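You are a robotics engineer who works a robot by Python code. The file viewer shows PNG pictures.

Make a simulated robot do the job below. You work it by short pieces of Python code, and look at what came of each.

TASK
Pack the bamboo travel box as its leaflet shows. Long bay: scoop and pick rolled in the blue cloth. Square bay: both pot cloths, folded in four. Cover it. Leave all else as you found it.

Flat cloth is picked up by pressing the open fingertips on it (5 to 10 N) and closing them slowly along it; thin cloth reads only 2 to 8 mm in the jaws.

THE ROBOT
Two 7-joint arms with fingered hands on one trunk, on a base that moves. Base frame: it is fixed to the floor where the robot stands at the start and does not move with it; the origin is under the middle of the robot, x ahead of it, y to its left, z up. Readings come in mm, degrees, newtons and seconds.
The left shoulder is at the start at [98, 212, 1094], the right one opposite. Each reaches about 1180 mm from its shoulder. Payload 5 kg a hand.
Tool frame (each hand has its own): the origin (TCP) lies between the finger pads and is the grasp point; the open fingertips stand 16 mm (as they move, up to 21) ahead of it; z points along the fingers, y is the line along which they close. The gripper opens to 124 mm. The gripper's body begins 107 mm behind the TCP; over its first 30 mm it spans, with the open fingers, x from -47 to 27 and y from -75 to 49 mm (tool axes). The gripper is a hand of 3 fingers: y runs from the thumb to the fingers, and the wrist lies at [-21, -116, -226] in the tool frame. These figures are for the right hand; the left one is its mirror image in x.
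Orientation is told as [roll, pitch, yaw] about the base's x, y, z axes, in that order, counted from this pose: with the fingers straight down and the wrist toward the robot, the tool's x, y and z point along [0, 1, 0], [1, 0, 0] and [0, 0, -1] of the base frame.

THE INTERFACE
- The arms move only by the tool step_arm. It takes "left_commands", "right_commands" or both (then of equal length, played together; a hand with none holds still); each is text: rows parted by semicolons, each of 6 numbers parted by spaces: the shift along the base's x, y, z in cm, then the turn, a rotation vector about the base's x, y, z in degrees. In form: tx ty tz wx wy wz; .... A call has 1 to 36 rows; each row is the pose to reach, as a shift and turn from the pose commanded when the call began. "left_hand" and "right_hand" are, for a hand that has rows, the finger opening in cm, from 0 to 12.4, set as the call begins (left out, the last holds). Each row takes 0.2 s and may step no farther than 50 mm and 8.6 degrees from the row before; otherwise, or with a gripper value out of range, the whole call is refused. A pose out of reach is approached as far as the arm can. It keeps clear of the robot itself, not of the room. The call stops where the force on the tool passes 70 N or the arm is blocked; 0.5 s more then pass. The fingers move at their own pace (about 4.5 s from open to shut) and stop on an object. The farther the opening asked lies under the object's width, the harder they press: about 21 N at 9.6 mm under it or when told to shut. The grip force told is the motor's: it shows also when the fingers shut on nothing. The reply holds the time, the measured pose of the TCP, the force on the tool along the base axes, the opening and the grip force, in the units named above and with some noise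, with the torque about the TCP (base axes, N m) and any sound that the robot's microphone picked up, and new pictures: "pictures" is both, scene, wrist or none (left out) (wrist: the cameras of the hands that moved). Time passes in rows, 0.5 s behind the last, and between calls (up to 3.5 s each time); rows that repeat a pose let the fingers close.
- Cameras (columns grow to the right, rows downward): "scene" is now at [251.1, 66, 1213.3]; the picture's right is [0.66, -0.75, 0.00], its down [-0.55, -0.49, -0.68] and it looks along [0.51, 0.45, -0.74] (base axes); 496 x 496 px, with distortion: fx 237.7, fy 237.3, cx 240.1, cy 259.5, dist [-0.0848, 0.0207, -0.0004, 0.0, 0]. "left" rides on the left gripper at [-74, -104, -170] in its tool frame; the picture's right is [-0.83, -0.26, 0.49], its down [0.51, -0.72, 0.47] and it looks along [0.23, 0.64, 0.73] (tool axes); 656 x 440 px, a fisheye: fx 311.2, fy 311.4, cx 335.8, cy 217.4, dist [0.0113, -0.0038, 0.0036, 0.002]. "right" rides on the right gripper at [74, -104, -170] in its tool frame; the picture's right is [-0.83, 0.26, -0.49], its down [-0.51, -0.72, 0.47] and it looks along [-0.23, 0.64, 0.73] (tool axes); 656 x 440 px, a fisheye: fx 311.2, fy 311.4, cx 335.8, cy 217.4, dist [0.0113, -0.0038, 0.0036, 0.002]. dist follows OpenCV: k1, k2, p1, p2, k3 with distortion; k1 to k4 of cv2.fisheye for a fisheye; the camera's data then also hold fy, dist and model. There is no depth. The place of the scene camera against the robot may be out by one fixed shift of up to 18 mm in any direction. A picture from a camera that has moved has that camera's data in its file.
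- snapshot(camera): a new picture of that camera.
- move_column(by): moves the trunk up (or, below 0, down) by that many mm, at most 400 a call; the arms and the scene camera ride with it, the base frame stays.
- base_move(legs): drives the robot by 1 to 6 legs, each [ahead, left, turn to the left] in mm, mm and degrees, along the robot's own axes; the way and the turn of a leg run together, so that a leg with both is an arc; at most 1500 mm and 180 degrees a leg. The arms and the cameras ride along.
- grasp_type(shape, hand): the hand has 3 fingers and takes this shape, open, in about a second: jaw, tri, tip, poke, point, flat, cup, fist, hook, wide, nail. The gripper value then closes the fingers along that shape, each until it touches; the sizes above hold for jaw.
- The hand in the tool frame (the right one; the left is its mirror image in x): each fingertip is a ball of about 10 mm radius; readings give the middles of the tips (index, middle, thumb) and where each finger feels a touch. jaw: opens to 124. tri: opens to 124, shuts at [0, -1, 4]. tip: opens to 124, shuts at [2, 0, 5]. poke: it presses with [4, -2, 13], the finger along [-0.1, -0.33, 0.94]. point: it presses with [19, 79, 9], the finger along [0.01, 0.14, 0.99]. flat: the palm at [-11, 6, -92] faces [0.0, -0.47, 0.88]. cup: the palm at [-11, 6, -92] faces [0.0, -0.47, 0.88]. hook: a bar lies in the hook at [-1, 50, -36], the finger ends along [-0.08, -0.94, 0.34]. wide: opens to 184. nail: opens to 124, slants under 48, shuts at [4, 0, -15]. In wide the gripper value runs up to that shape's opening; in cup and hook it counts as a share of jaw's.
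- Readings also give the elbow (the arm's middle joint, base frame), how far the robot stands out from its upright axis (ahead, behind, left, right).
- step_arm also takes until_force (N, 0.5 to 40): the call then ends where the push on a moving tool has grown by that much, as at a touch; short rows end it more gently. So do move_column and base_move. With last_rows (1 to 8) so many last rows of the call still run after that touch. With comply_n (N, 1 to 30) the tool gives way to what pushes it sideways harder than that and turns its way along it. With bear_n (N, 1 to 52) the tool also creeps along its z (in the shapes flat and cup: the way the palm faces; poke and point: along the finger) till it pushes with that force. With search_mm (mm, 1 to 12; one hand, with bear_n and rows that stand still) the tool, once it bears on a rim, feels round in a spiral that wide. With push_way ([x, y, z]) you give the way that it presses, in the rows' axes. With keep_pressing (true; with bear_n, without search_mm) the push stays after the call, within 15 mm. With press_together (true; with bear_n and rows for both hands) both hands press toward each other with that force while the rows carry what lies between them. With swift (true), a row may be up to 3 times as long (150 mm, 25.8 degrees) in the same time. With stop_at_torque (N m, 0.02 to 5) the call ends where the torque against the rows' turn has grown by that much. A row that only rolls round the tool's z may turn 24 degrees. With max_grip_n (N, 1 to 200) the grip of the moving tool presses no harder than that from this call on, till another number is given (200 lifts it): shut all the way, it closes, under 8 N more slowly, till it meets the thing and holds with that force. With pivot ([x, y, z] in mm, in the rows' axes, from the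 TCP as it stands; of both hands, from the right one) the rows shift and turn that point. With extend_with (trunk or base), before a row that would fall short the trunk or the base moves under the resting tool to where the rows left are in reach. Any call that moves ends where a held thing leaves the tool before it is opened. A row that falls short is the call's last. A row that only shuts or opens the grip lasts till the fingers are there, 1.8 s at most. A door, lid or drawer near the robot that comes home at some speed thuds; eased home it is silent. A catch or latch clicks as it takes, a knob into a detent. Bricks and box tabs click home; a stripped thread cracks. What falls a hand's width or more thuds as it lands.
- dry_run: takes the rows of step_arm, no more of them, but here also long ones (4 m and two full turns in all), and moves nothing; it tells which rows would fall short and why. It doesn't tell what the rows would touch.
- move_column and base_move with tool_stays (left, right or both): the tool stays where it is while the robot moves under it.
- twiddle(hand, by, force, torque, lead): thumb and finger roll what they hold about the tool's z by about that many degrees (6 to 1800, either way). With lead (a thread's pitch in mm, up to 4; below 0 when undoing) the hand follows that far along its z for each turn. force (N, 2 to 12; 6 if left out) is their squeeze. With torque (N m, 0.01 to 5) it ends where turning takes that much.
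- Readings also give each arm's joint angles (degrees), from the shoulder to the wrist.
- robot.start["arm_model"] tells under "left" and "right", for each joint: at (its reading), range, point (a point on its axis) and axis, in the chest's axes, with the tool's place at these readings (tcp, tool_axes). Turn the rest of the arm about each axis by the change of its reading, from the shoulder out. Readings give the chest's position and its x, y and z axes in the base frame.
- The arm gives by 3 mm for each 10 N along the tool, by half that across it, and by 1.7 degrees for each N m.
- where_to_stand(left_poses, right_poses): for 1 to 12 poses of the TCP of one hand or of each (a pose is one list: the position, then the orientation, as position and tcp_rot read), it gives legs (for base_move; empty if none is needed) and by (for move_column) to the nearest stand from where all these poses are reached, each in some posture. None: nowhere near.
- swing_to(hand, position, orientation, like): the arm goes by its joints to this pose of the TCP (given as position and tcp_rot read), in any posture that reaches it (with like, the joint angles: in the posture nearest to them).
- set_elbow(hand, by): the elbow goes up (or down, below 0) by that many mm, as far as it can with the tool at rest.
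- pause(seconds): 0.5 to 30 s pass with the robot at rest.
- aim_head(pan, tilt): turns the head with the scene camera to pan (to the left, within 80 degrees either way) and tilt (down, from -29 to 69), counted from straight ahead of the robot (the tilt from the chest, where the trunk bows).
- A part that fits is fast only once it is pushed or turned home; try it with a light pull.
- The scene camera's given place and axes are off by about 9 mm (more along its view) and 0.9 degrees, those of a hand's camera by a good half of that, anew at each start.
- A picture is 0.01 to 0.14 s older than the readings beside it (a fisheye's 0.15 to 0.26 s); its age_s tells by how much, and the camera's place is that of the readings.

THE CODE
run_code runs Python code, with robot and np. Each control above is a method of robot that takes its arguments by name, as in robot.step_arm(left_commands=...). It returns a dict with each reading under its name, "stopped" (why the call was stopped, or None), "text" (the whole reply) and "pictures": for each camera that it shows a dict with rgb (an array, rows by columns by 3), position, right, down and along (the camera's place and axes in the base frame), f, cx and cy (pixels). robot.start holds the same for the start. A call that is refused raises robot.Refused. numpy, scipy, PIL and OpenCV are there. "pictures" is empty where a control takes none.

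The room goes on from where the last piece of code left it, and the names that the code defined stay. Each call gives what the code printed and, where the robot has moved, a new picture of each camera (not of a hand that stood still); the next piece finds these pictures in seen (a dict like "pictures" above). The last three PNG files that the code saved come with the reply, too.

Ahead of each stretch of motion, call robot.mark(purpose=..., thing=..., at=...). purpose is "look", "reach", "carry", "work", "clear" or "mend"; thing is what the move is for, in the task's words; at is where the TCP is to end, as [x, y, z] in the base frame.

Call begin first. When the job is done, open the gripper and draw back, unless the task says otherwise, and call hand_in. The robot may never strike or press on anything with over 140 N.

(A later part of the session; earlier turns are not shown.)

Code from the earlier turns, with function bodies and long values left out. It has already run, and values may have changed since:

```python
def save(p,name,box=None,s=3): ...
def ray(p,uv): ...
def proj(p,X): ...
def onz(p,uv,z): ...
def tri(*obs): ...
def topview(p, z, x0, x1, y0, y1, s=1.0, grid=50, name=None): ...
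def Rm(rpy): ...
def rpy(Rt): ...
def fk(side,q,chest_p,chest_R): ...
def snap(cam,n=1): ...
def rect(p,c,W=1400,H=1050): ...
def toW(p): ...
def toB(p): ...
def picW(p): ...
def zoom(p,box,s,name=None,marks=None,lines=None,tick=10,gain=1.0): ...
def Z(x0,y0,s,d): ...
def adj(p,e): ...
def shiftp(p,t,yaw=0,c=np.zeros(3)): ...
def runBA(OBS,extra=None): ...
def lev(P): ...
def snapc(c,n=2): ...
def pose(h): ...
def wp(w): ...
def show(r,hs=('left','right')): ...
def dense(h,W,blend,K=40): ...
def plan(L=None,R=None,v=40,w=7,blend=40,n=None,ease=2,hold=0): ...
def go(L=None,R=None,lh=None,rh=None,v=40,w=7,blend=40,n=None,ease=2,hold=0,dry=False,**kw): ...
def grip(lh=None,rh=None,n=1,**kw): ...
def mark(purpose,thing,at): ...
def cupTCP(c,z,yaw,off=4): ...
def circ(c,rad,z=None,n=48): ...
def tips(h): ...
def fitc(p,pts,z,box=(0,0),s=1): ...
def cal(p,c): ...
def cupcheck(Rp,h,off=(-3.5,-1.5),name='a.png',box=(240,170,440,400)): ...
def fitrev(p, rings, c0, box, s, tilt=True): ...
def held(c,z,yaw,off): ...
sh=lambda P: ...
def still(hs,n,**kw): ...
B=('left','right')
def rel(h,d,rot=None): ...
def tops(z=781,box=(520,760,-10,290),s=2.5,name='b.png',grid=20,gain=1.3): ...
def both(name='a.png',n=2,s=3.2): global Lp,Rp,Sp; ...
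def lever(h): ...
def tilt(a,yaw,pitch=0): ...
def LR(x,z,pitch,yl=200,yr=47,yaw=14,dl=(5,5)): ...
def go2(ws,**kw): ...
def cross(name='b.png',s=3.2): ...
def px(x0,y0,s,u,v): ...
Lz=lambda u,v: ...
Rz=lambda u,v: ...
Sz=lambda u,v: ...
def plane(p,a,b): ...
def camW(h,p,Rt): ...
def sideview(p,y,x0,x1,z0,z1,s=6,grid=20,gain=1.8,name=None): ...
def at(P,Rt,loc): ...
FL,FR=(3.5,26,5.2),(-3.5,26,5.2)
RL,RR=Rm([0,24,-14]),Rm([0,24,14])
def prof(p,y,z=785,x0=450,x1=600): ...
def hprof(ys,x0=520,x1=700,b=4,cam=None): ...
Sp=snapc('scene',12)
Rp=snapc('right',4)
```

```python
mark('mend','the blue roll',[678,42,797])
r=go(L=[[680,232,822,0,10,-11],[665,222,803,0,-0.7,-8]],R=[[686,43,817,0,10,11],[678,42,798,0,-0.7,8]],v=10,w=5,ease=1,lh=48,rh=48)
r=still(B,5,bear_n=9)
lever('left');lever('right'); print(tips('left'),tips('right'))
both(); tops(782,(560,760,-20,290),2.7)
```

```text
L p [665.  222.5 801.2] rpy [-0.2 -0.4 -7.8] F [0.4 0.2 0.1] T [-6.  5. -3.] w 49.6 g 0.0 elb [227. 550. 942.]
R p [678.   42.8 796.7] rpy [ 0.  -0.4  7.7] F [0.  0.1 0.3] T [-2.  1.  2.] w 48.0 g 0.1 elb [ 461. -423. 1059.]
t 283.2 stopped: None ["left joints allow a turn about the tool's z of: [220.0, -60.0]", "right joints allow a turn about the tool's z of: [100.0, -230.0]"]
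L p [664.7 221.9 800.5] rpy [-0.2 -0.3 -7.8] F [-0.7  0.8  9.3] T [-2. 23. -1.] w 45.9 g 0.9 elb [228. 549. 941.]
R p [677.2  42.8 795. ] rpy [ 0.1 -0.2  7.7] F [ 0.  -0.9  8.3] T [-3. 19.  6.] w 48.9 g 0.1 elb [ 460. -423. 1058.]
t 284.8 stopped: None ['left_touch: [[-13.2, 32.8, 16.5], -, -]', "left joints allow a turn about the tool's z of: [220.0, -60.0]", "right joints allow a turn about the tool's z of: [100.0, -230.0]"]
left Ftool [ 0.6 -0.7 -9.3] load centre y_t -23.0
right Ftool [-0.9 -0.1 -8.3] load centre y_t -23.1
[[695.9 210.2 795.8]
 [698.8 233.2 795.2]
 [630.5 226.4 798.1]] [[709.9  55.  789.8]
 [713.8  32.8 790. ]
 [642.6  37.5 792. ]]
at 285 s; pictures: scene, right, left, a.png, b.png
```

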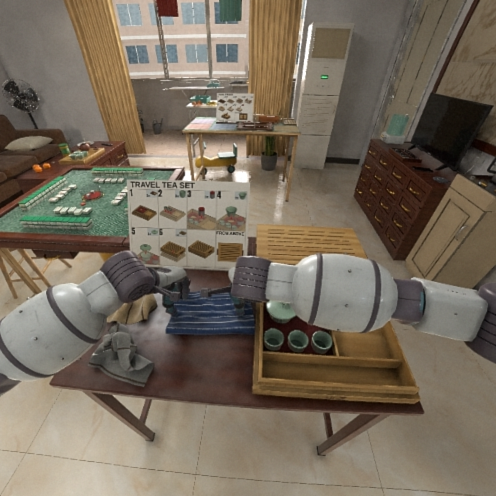

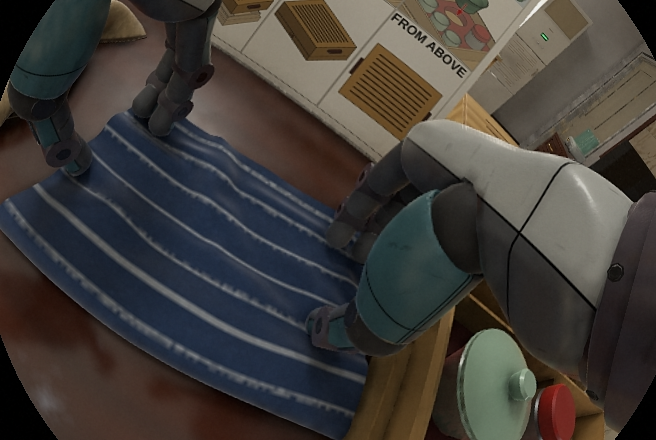

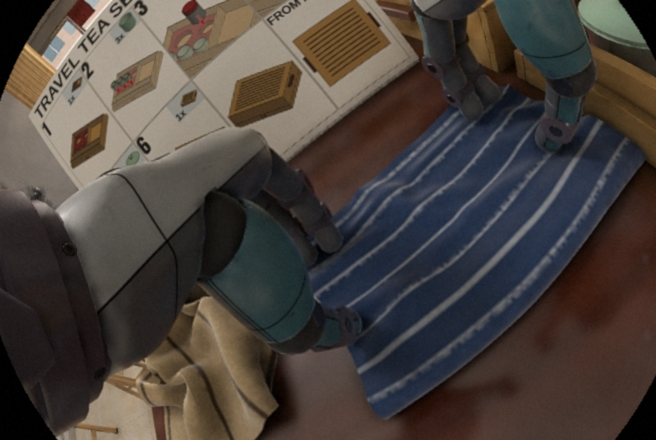

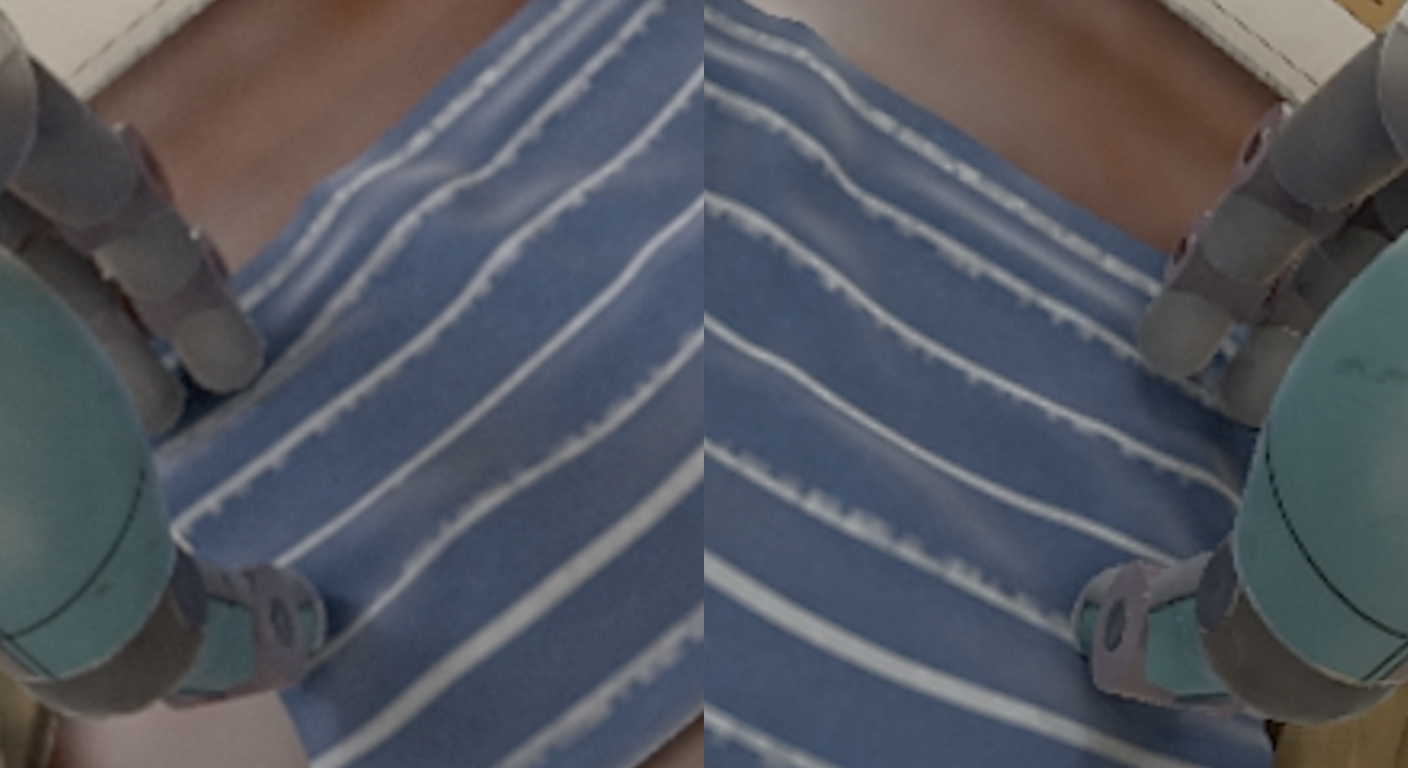

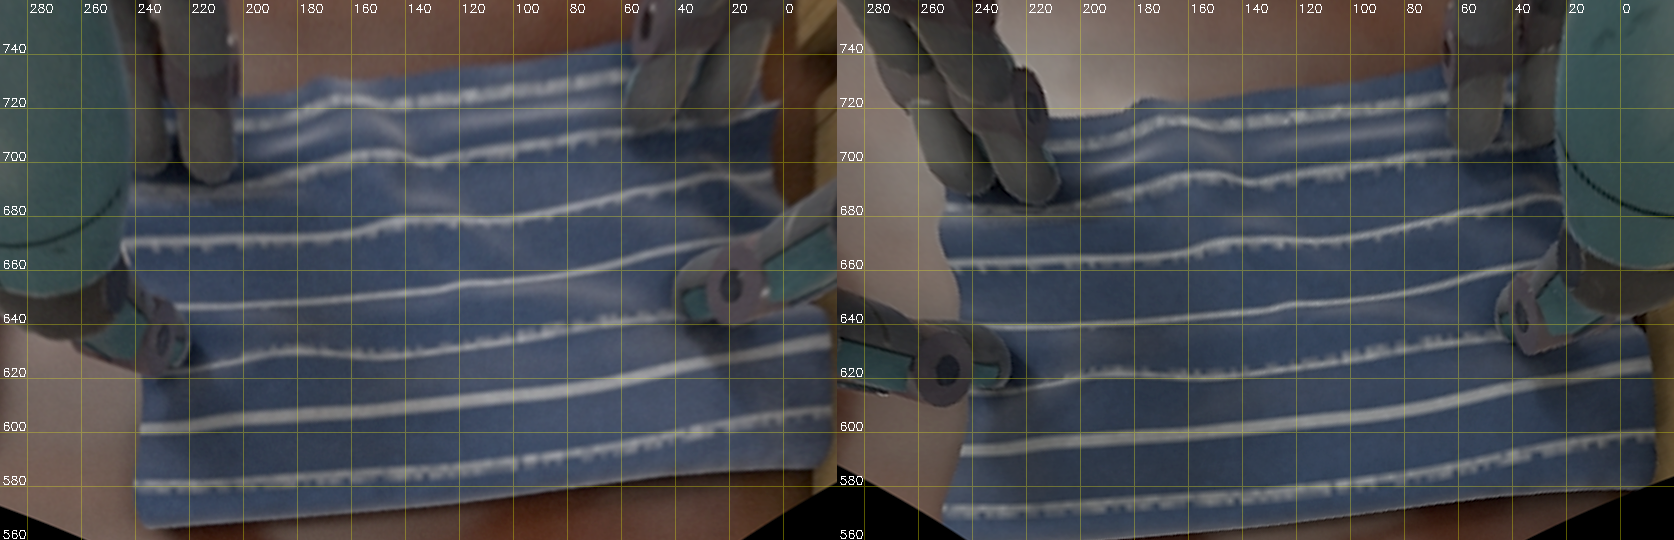

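```python
r=go(L=[rel('left',[15,-2,0])],R=[rel('right',[15,2,0])],n=9,ease=0.5,hold=3,bear_n=9,lh=0,rh=0,max_grip_n=16)
r=go(L=[rel('left',[-12,0,30])],R=[rel('right',[-12,0,30])],n=6,ease=2)
both(); cross(); zoom(Sp,(150,280,260,350),12,'c.png',gain=1.7,tick=0)
```

```text
L p [678.9 219.6 799.3] rpy [-0.2 -1.  -7.9] F [-1.5  0.8  9.8] T [-13.  -0.  -2.] w 7.0 g 16.5 elb [235. 542. 938.]
R p [691.4  44.4 794. ] rpy [ 0.1 -0.4  7.8] F [-2.6 -0.4  9. ] T [-2. 16.  2.] w 0.8 g 16.0 elb [ 462. -418. 1057.]
t 287.7 stopped: None ['left_touch: [[-13.5, 9.8, 15.4], -, -]', 'right_touch: [-, -, [4.4, -21.7, 14.5]]', "left joints allow a turn about the tool's z of: [220.0, -50.0]", "right joints allow a turn about the tool's z of: [100.0, -230.0]"]
L p [668.6 220.1 824. ] rpy [ 0.  -0.7 -7.8] F [ 0.1  0.3 -0.3] T [-7.  0. -2.] w 1.9 g 16.0 elb [237. 548. 945.]
R p [681.5  44.5 819.5] rpy [ 0.1 -0.6  7.7] F [-0.   0.3  0.1] T [-4. -1. -1.] w 0.8 g 16.3 elb [ 463. -423. 1064.]
t 289.4 stopped: None ["left joints allow a turn about the tool's z of: [220.0, -60.0]", "right joints allow a turn about the tool's z of: [100.0, -230.0]"]
at 289 s; pictures: scene, right, left, a.png, b.png, c.png
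```

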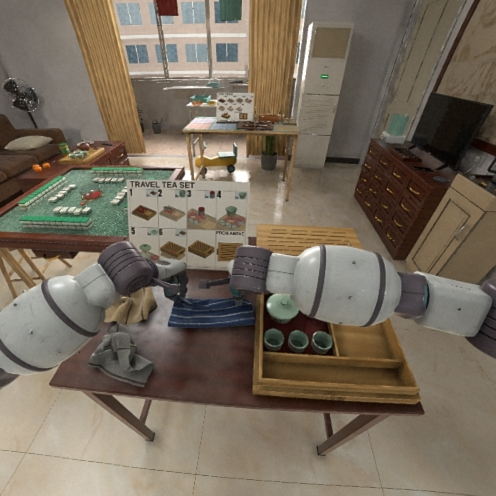

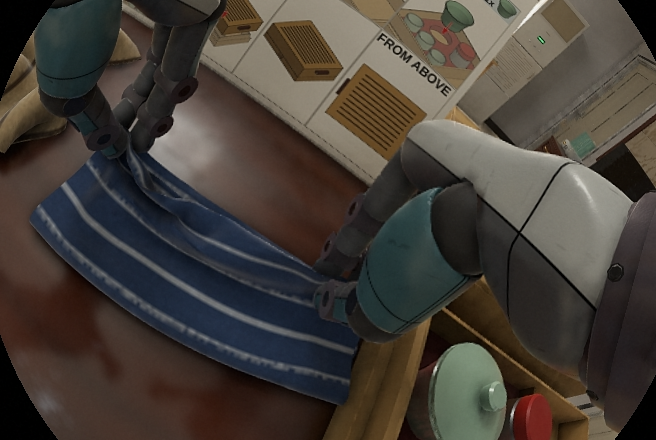

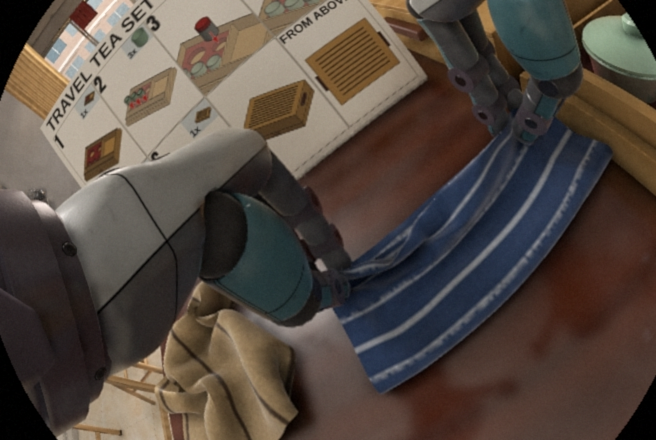

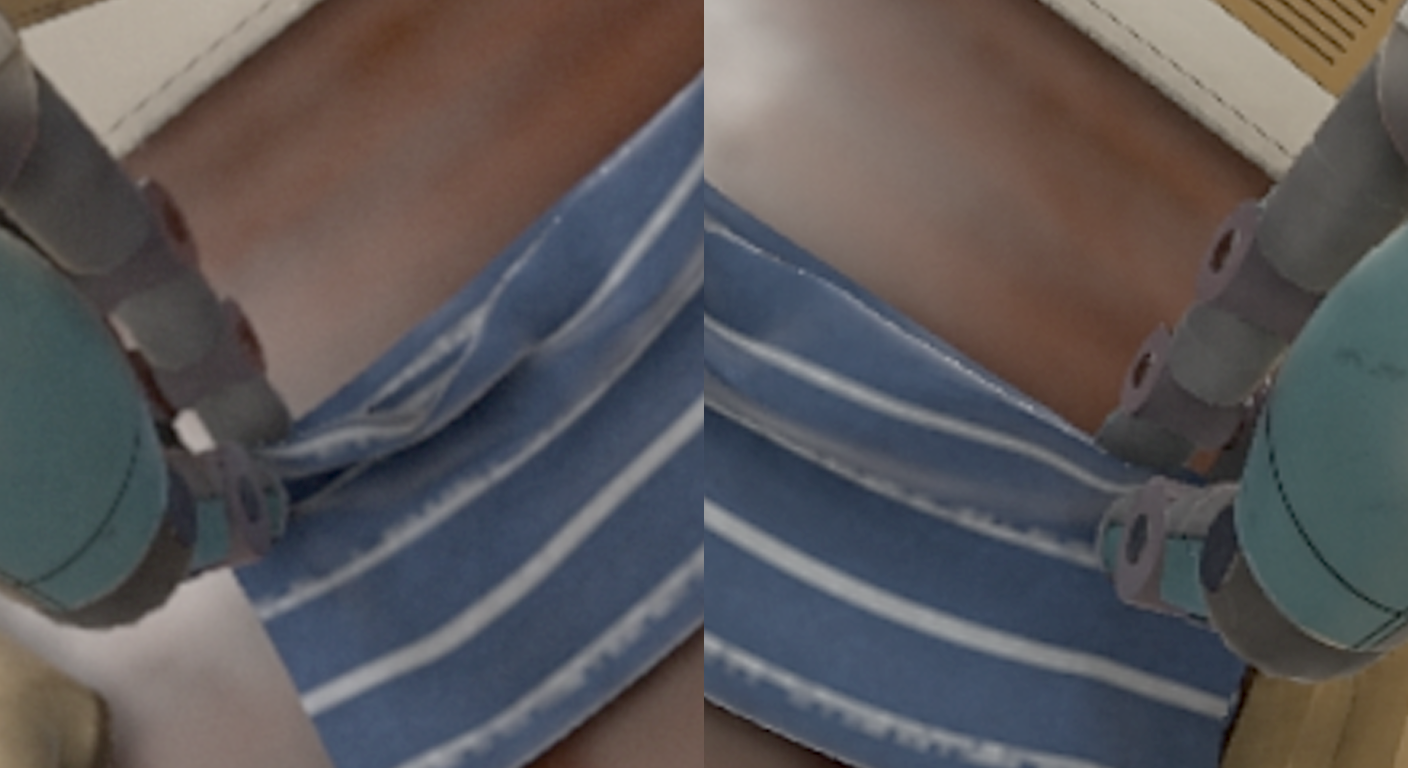

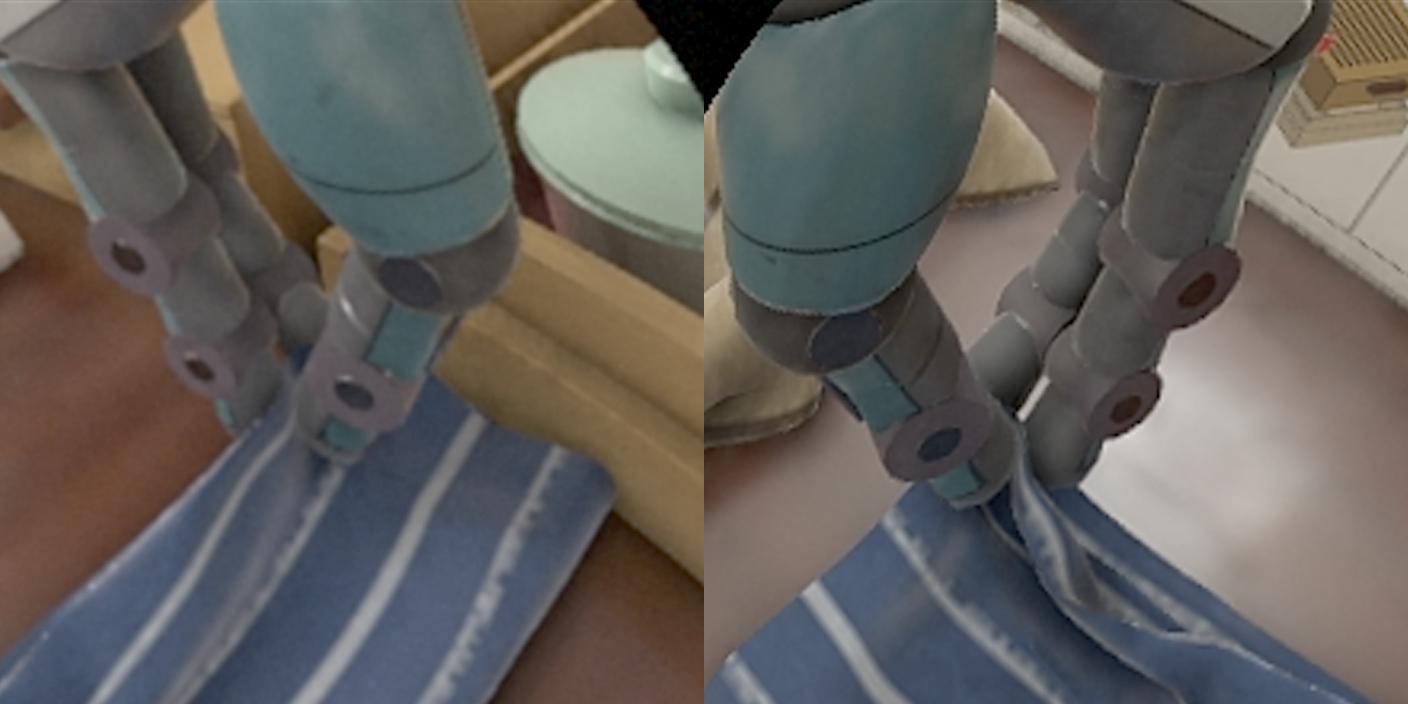

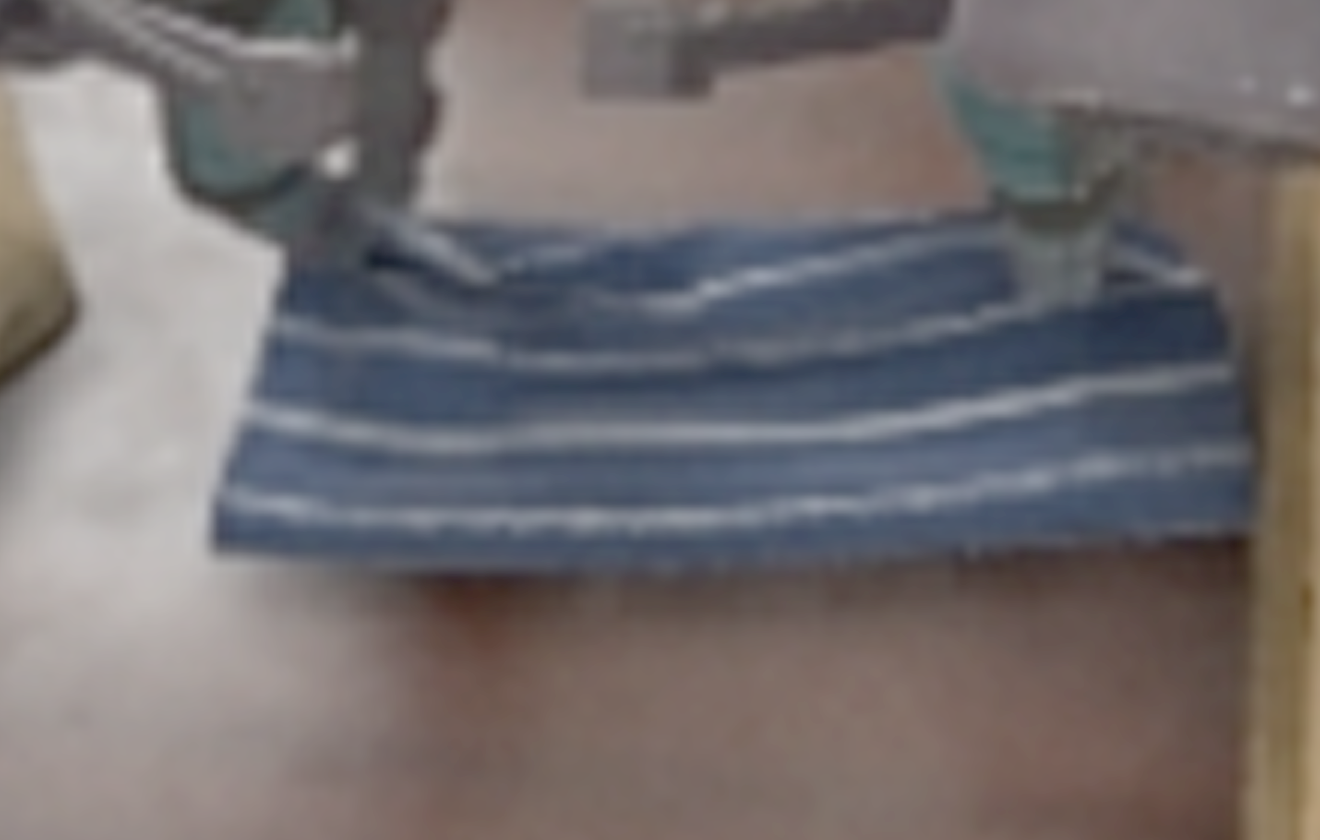

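```python
mark('mend','the blue roll',[512,48,818])
r=go(L=[[625,222,866,0,-0.7,-8],[560,224,862,0,-0.7,-8],[498,226,826,0,-0.7,-8]],R=[[638,46,861,0,-0.7,8],[573,48,857,0,-0.7,8],[512,50,821,0,-0.7,8]],v=20,ease=1.5)
both(); tops(785,(470,730,-20,290),2.7); zoom(Sp,(140,290,270,380),10,'c.png',gain=1.7,tick=0)
```

```text
L p [497.5 225.4 825.5] rpy [ 0.  -0.3 -8.3] F [ 0.4  0.4 -0.2] T [-7.  6. -4.] w 1.9 g 16.3 elb [125. 618. 994.]
R p [511.8  50.1 820.8] rpy [-0.2 -0.8  8.2] F [0.  0.2 0.1] T [-2. -2.  1.] w 0.8 g 16.2 elb [ 446. -427. 1035.]
t 292.2 stopped: None ["left joints allow a turn about the tool's z of: [250.0, -40.0]", "right joints allow a turn about the tool's z of: [70.0, -270.0]"]
at 292 s; pictures: scene, right, left, a.png, b.png, c.png
```

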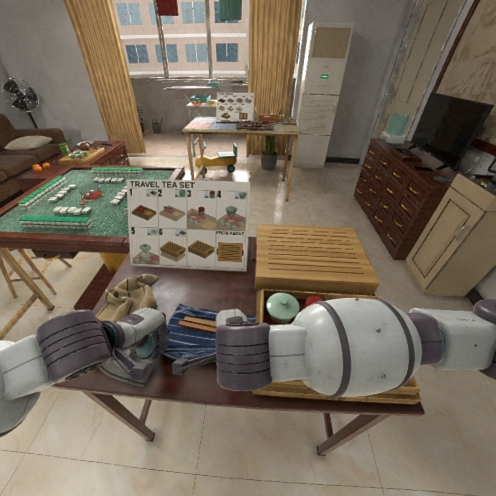

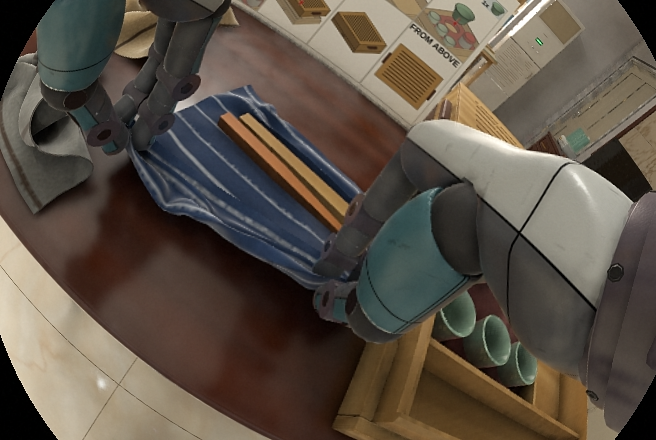

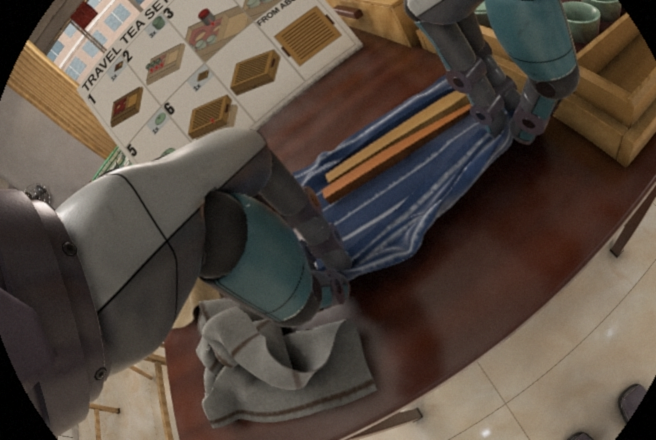

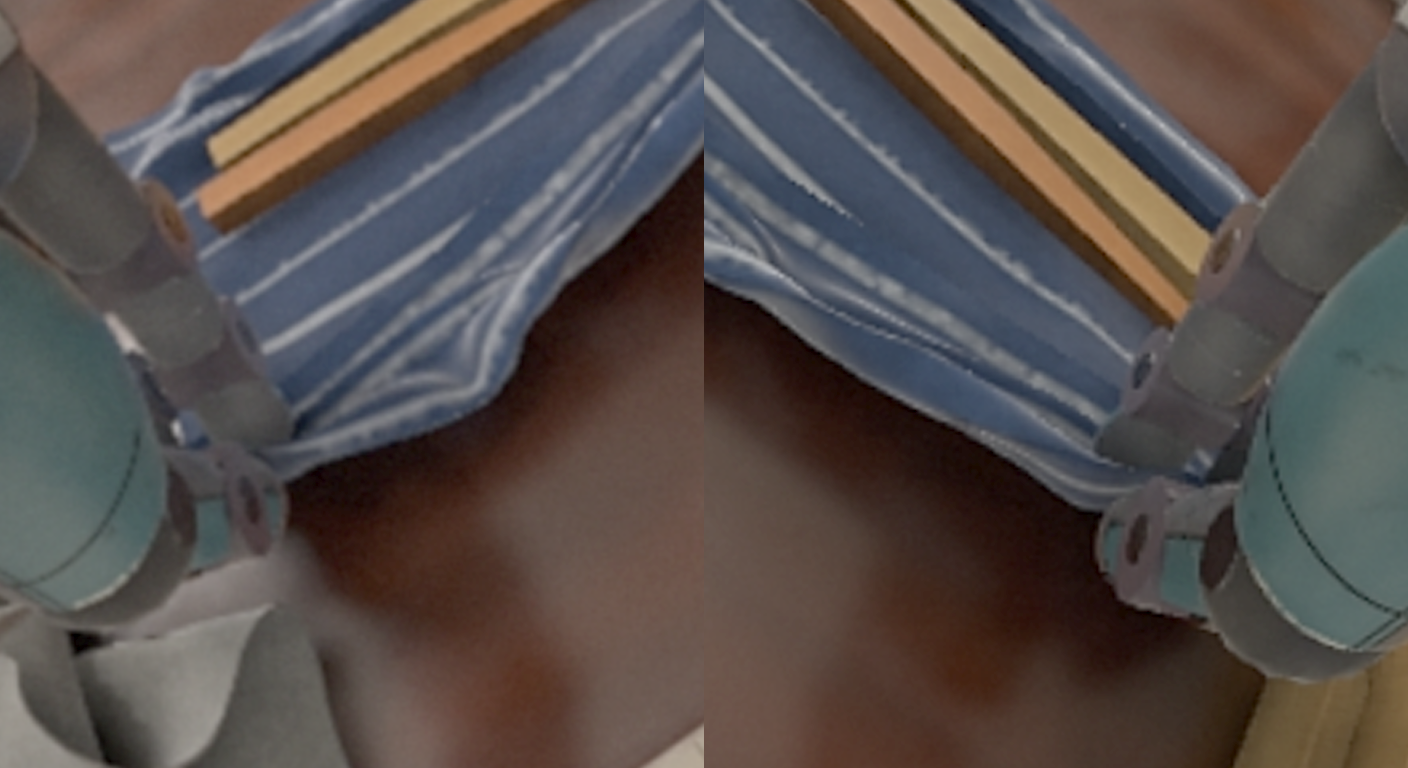

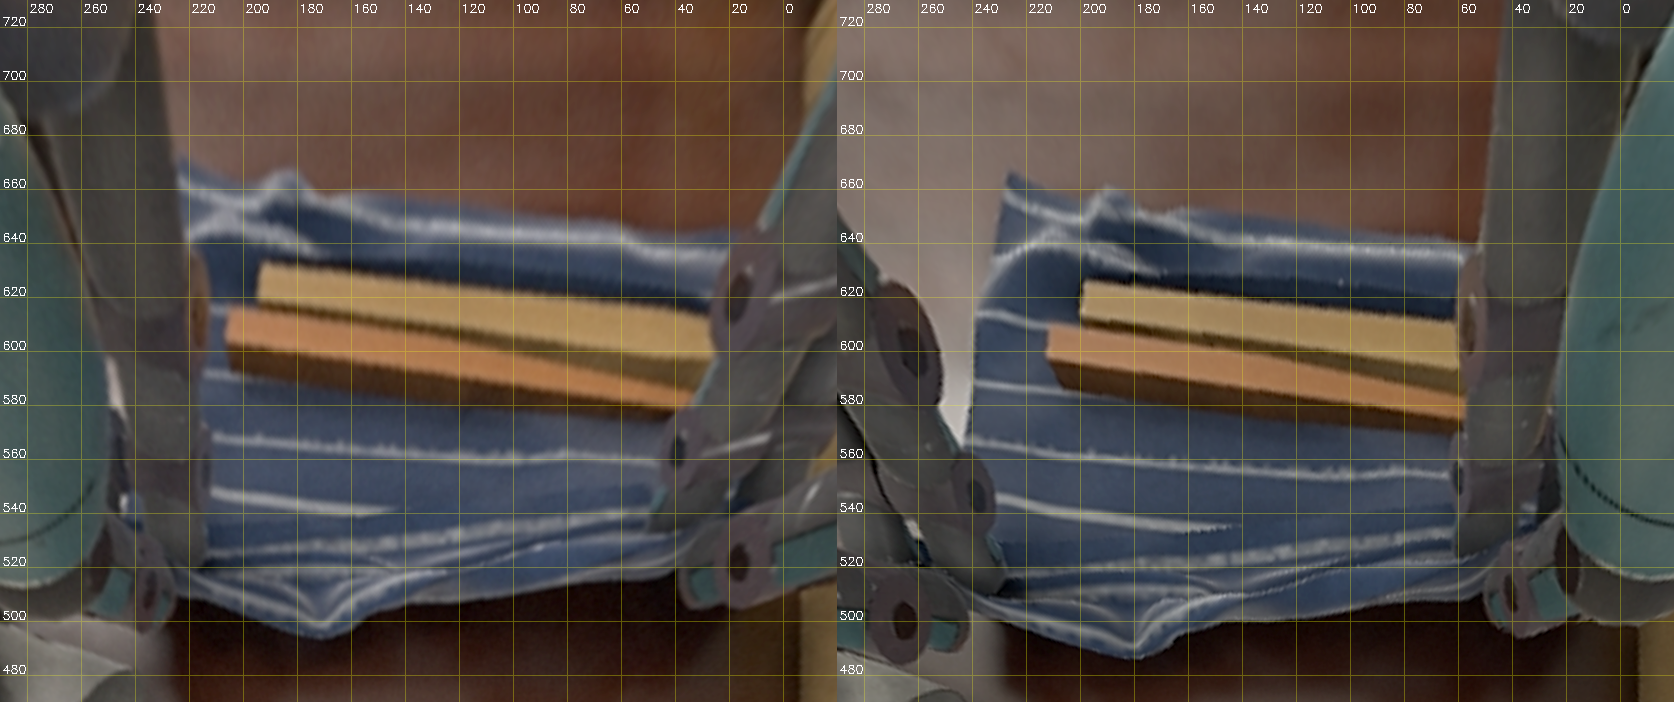

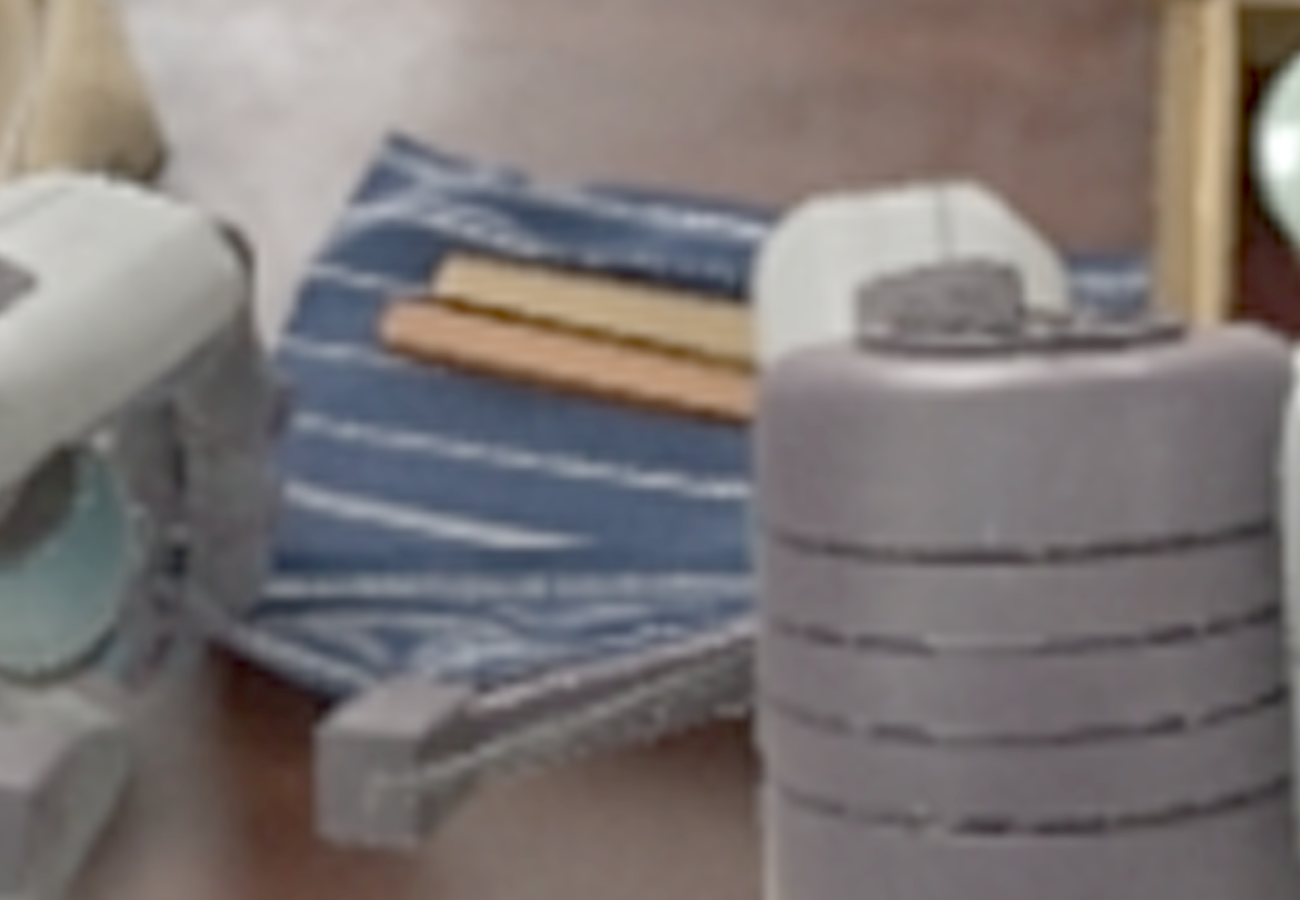

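```python
mark('mend','the blue roll',[478,52,801])
r=go(L=[[470,226,808,0,3,-8]],R=[[476,52,803,0,3,8]],n=6,ease=1.5)
RL,RR=Rm([0,20,-8]),Rm([0,20,8])
r=go(L=[at([494,222,802],RL,FL)],R=[at([500,54,797],RR,FR)],n=6,ease=1,lh=30,rh=30)
print(tips('left'),tips('right'))
both(); tops(785,(420,680,-20,290),2.7); zoom(Sp,(140,300,270,390),10,'c.png',gain=1.7,tick=0)
```

```text
L p [470.4 226.5 808.4] rpy [ 0.2  2.7 -7.9] F [ 0.5  0.1 -0.2] T [-3.  7. -1.] w 1.9 g 15.4 elb [113. 620. 997.]
R p [475.9  52.2 802.9] rpy [0.  3.  7.8] F [0.2 0.5 0.1] T [-7.  0.  0.] w 0.8 g 16.1 elb [ 440. -422. 1019.]
t 294.0 stopped: None ["left joints allow a turn about the tool's z of: [250.0, -40.0]", "right joints allow a turn about the tool's z of: [70.0, -270.0]"]
L p [470.8 221.7 816.1] rpy [-0.3 19.9 -8. ] F [ 0.4  0.2 -1. ] T [-8.  4.  3.] w 28.6 g 0.1 elb [180. 593. 973.]
R p [476.3  54.4 811.1] rpy [ 0.  20.2  7.9] F [0.1 0.8 0.4] T [-13.  -0.  -1.] w 28.6 g 0.0 elb [ 453. -413. 1033.]
t 295.7 stopped: None ["left joints allow a turn about the tool's z of: [230.0, -40.0]", "right joints allow a turn about the tool's z of: [80.0, -250.0]"]
[[490.9 210.8 802.7]
 [495.2 235.4 802.4]
 [445.5 224.4 821.5]] [[496.5  65.  798.6]
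 [500.6  42.3 797.4]
 [451.2  51.2 816.2]]
at 296 s; pictures: scene, right, left, a.png, b.png, c.png
```

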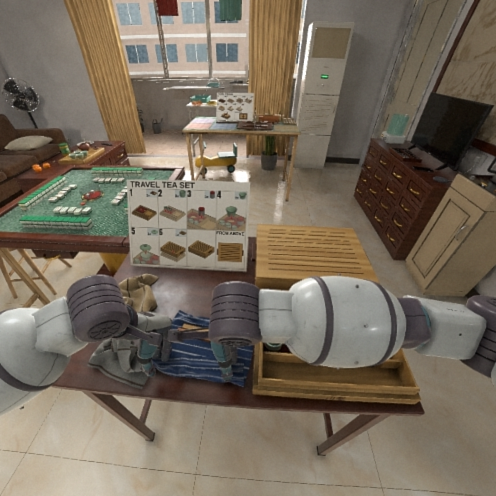

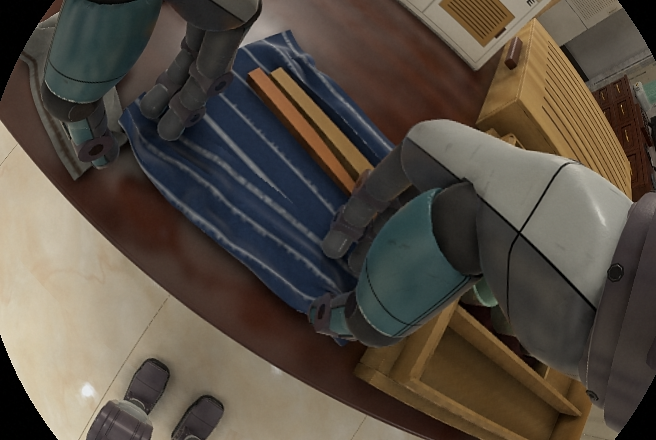

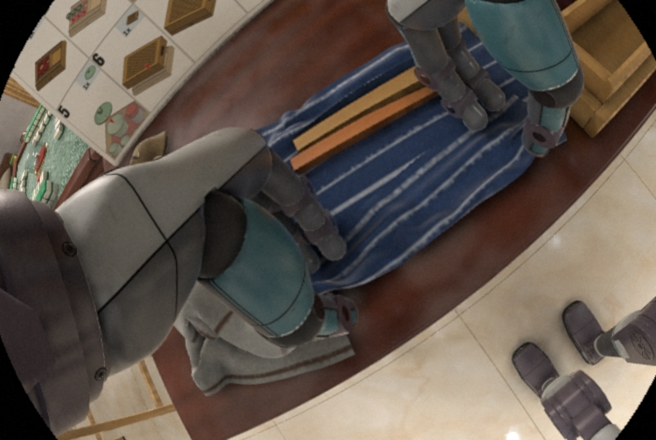

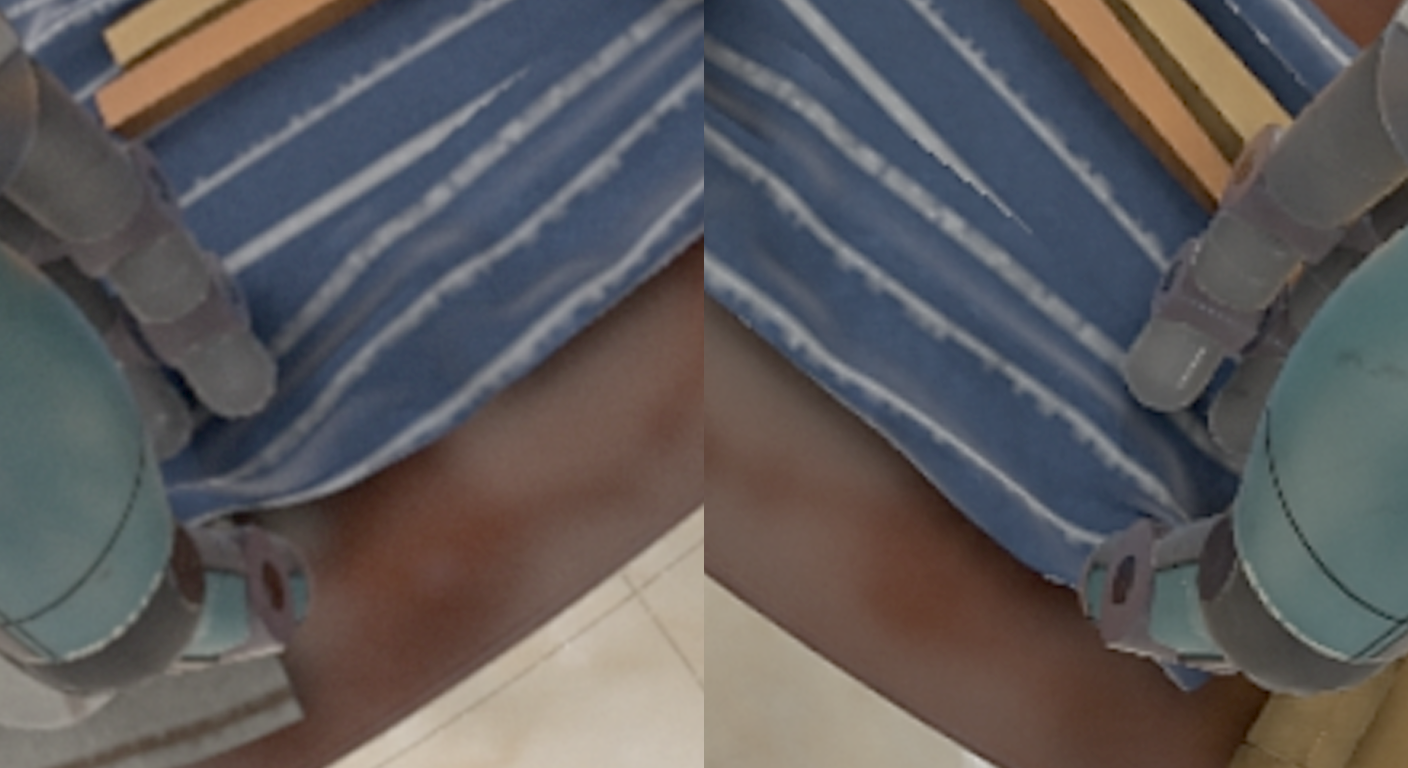

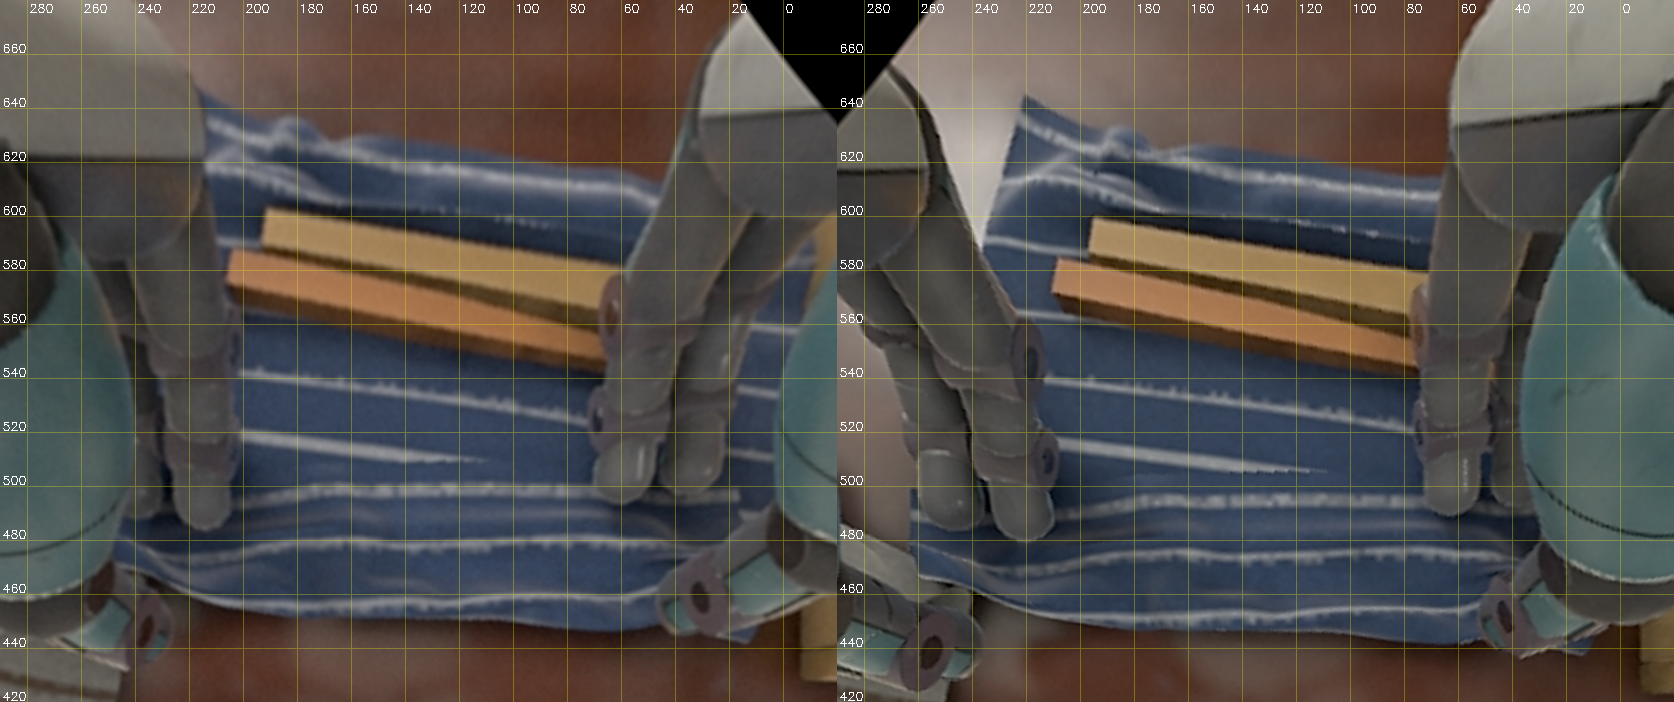

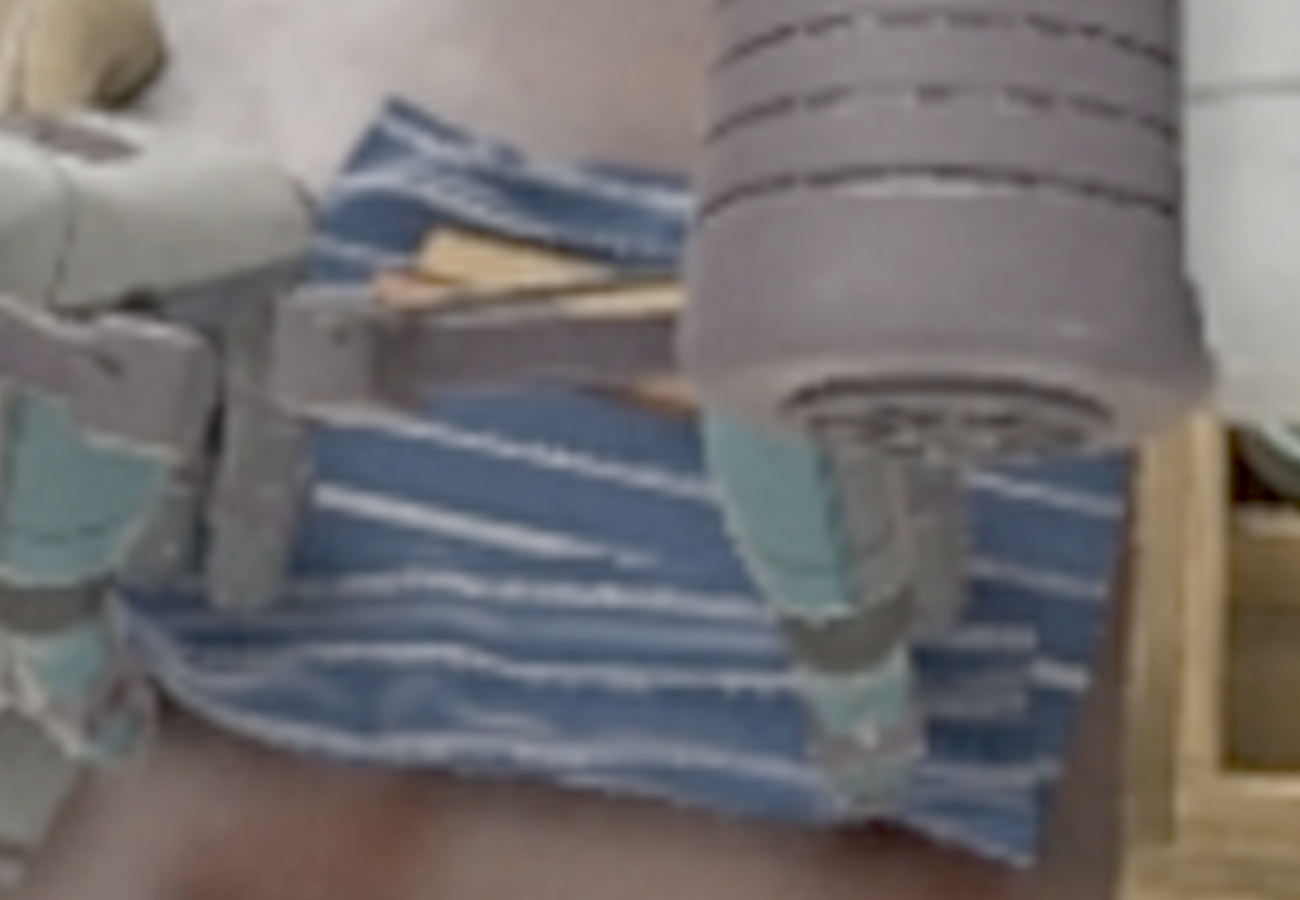

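```python
mark('mend','the blue roll',[385,50,808])
r=go(L=[at([490,222,799],RL,FL),at([410,218,798],RL,FL),at([396,218,799],RL,FL)],R=[at([496,54,794],RR,FR),at([410,52,793],RR,FR),at([396,52,794],RR,FR)],v=11,blend=5,ease=1)
print(tips('left'),tips('right'))
both(); tops(785,(380,660,-20,290),2.7)
```

```text
L p [402.6 218.1 811.1] rpy [ 0.2 20.3 -7.8] F [ 0.6  0.4 -0.7] T [-8.  9.  2.] w 28.6 g 0.1 elb [141. 611. 988.]
R p [400.   52.  806.9] rpy [ 0.1 19.9  8.3] F [-0.2  1.   0.3] T [-15.  -8.  -1.] w 28.6 g 0.1 elb [ 441. -409. 1010.]
t 297.8 stopped: None ['left hand out of reach, approached as far as the arm can: row 8 (row 8: joint 4 at its end (1 is at the shoulder); short by 4.0 mm and 0.0 degrees)', "left joints allow a turn about the tool's z of: [240.0, 0.0]", "right joints allow a turn about the tool's z of: [40.0, -260.0]"]
[[422.6 207.3 797.5]
 [426.9 231.9 797.4]
 [377.4 220.7 816.6]] [[420.2  62.8 794.5]
 [424.5  40.1 793.3]
 [374.9  48.7 811.9]]
at 298 s; pictures: scene, right, left, a.png, b.png
```

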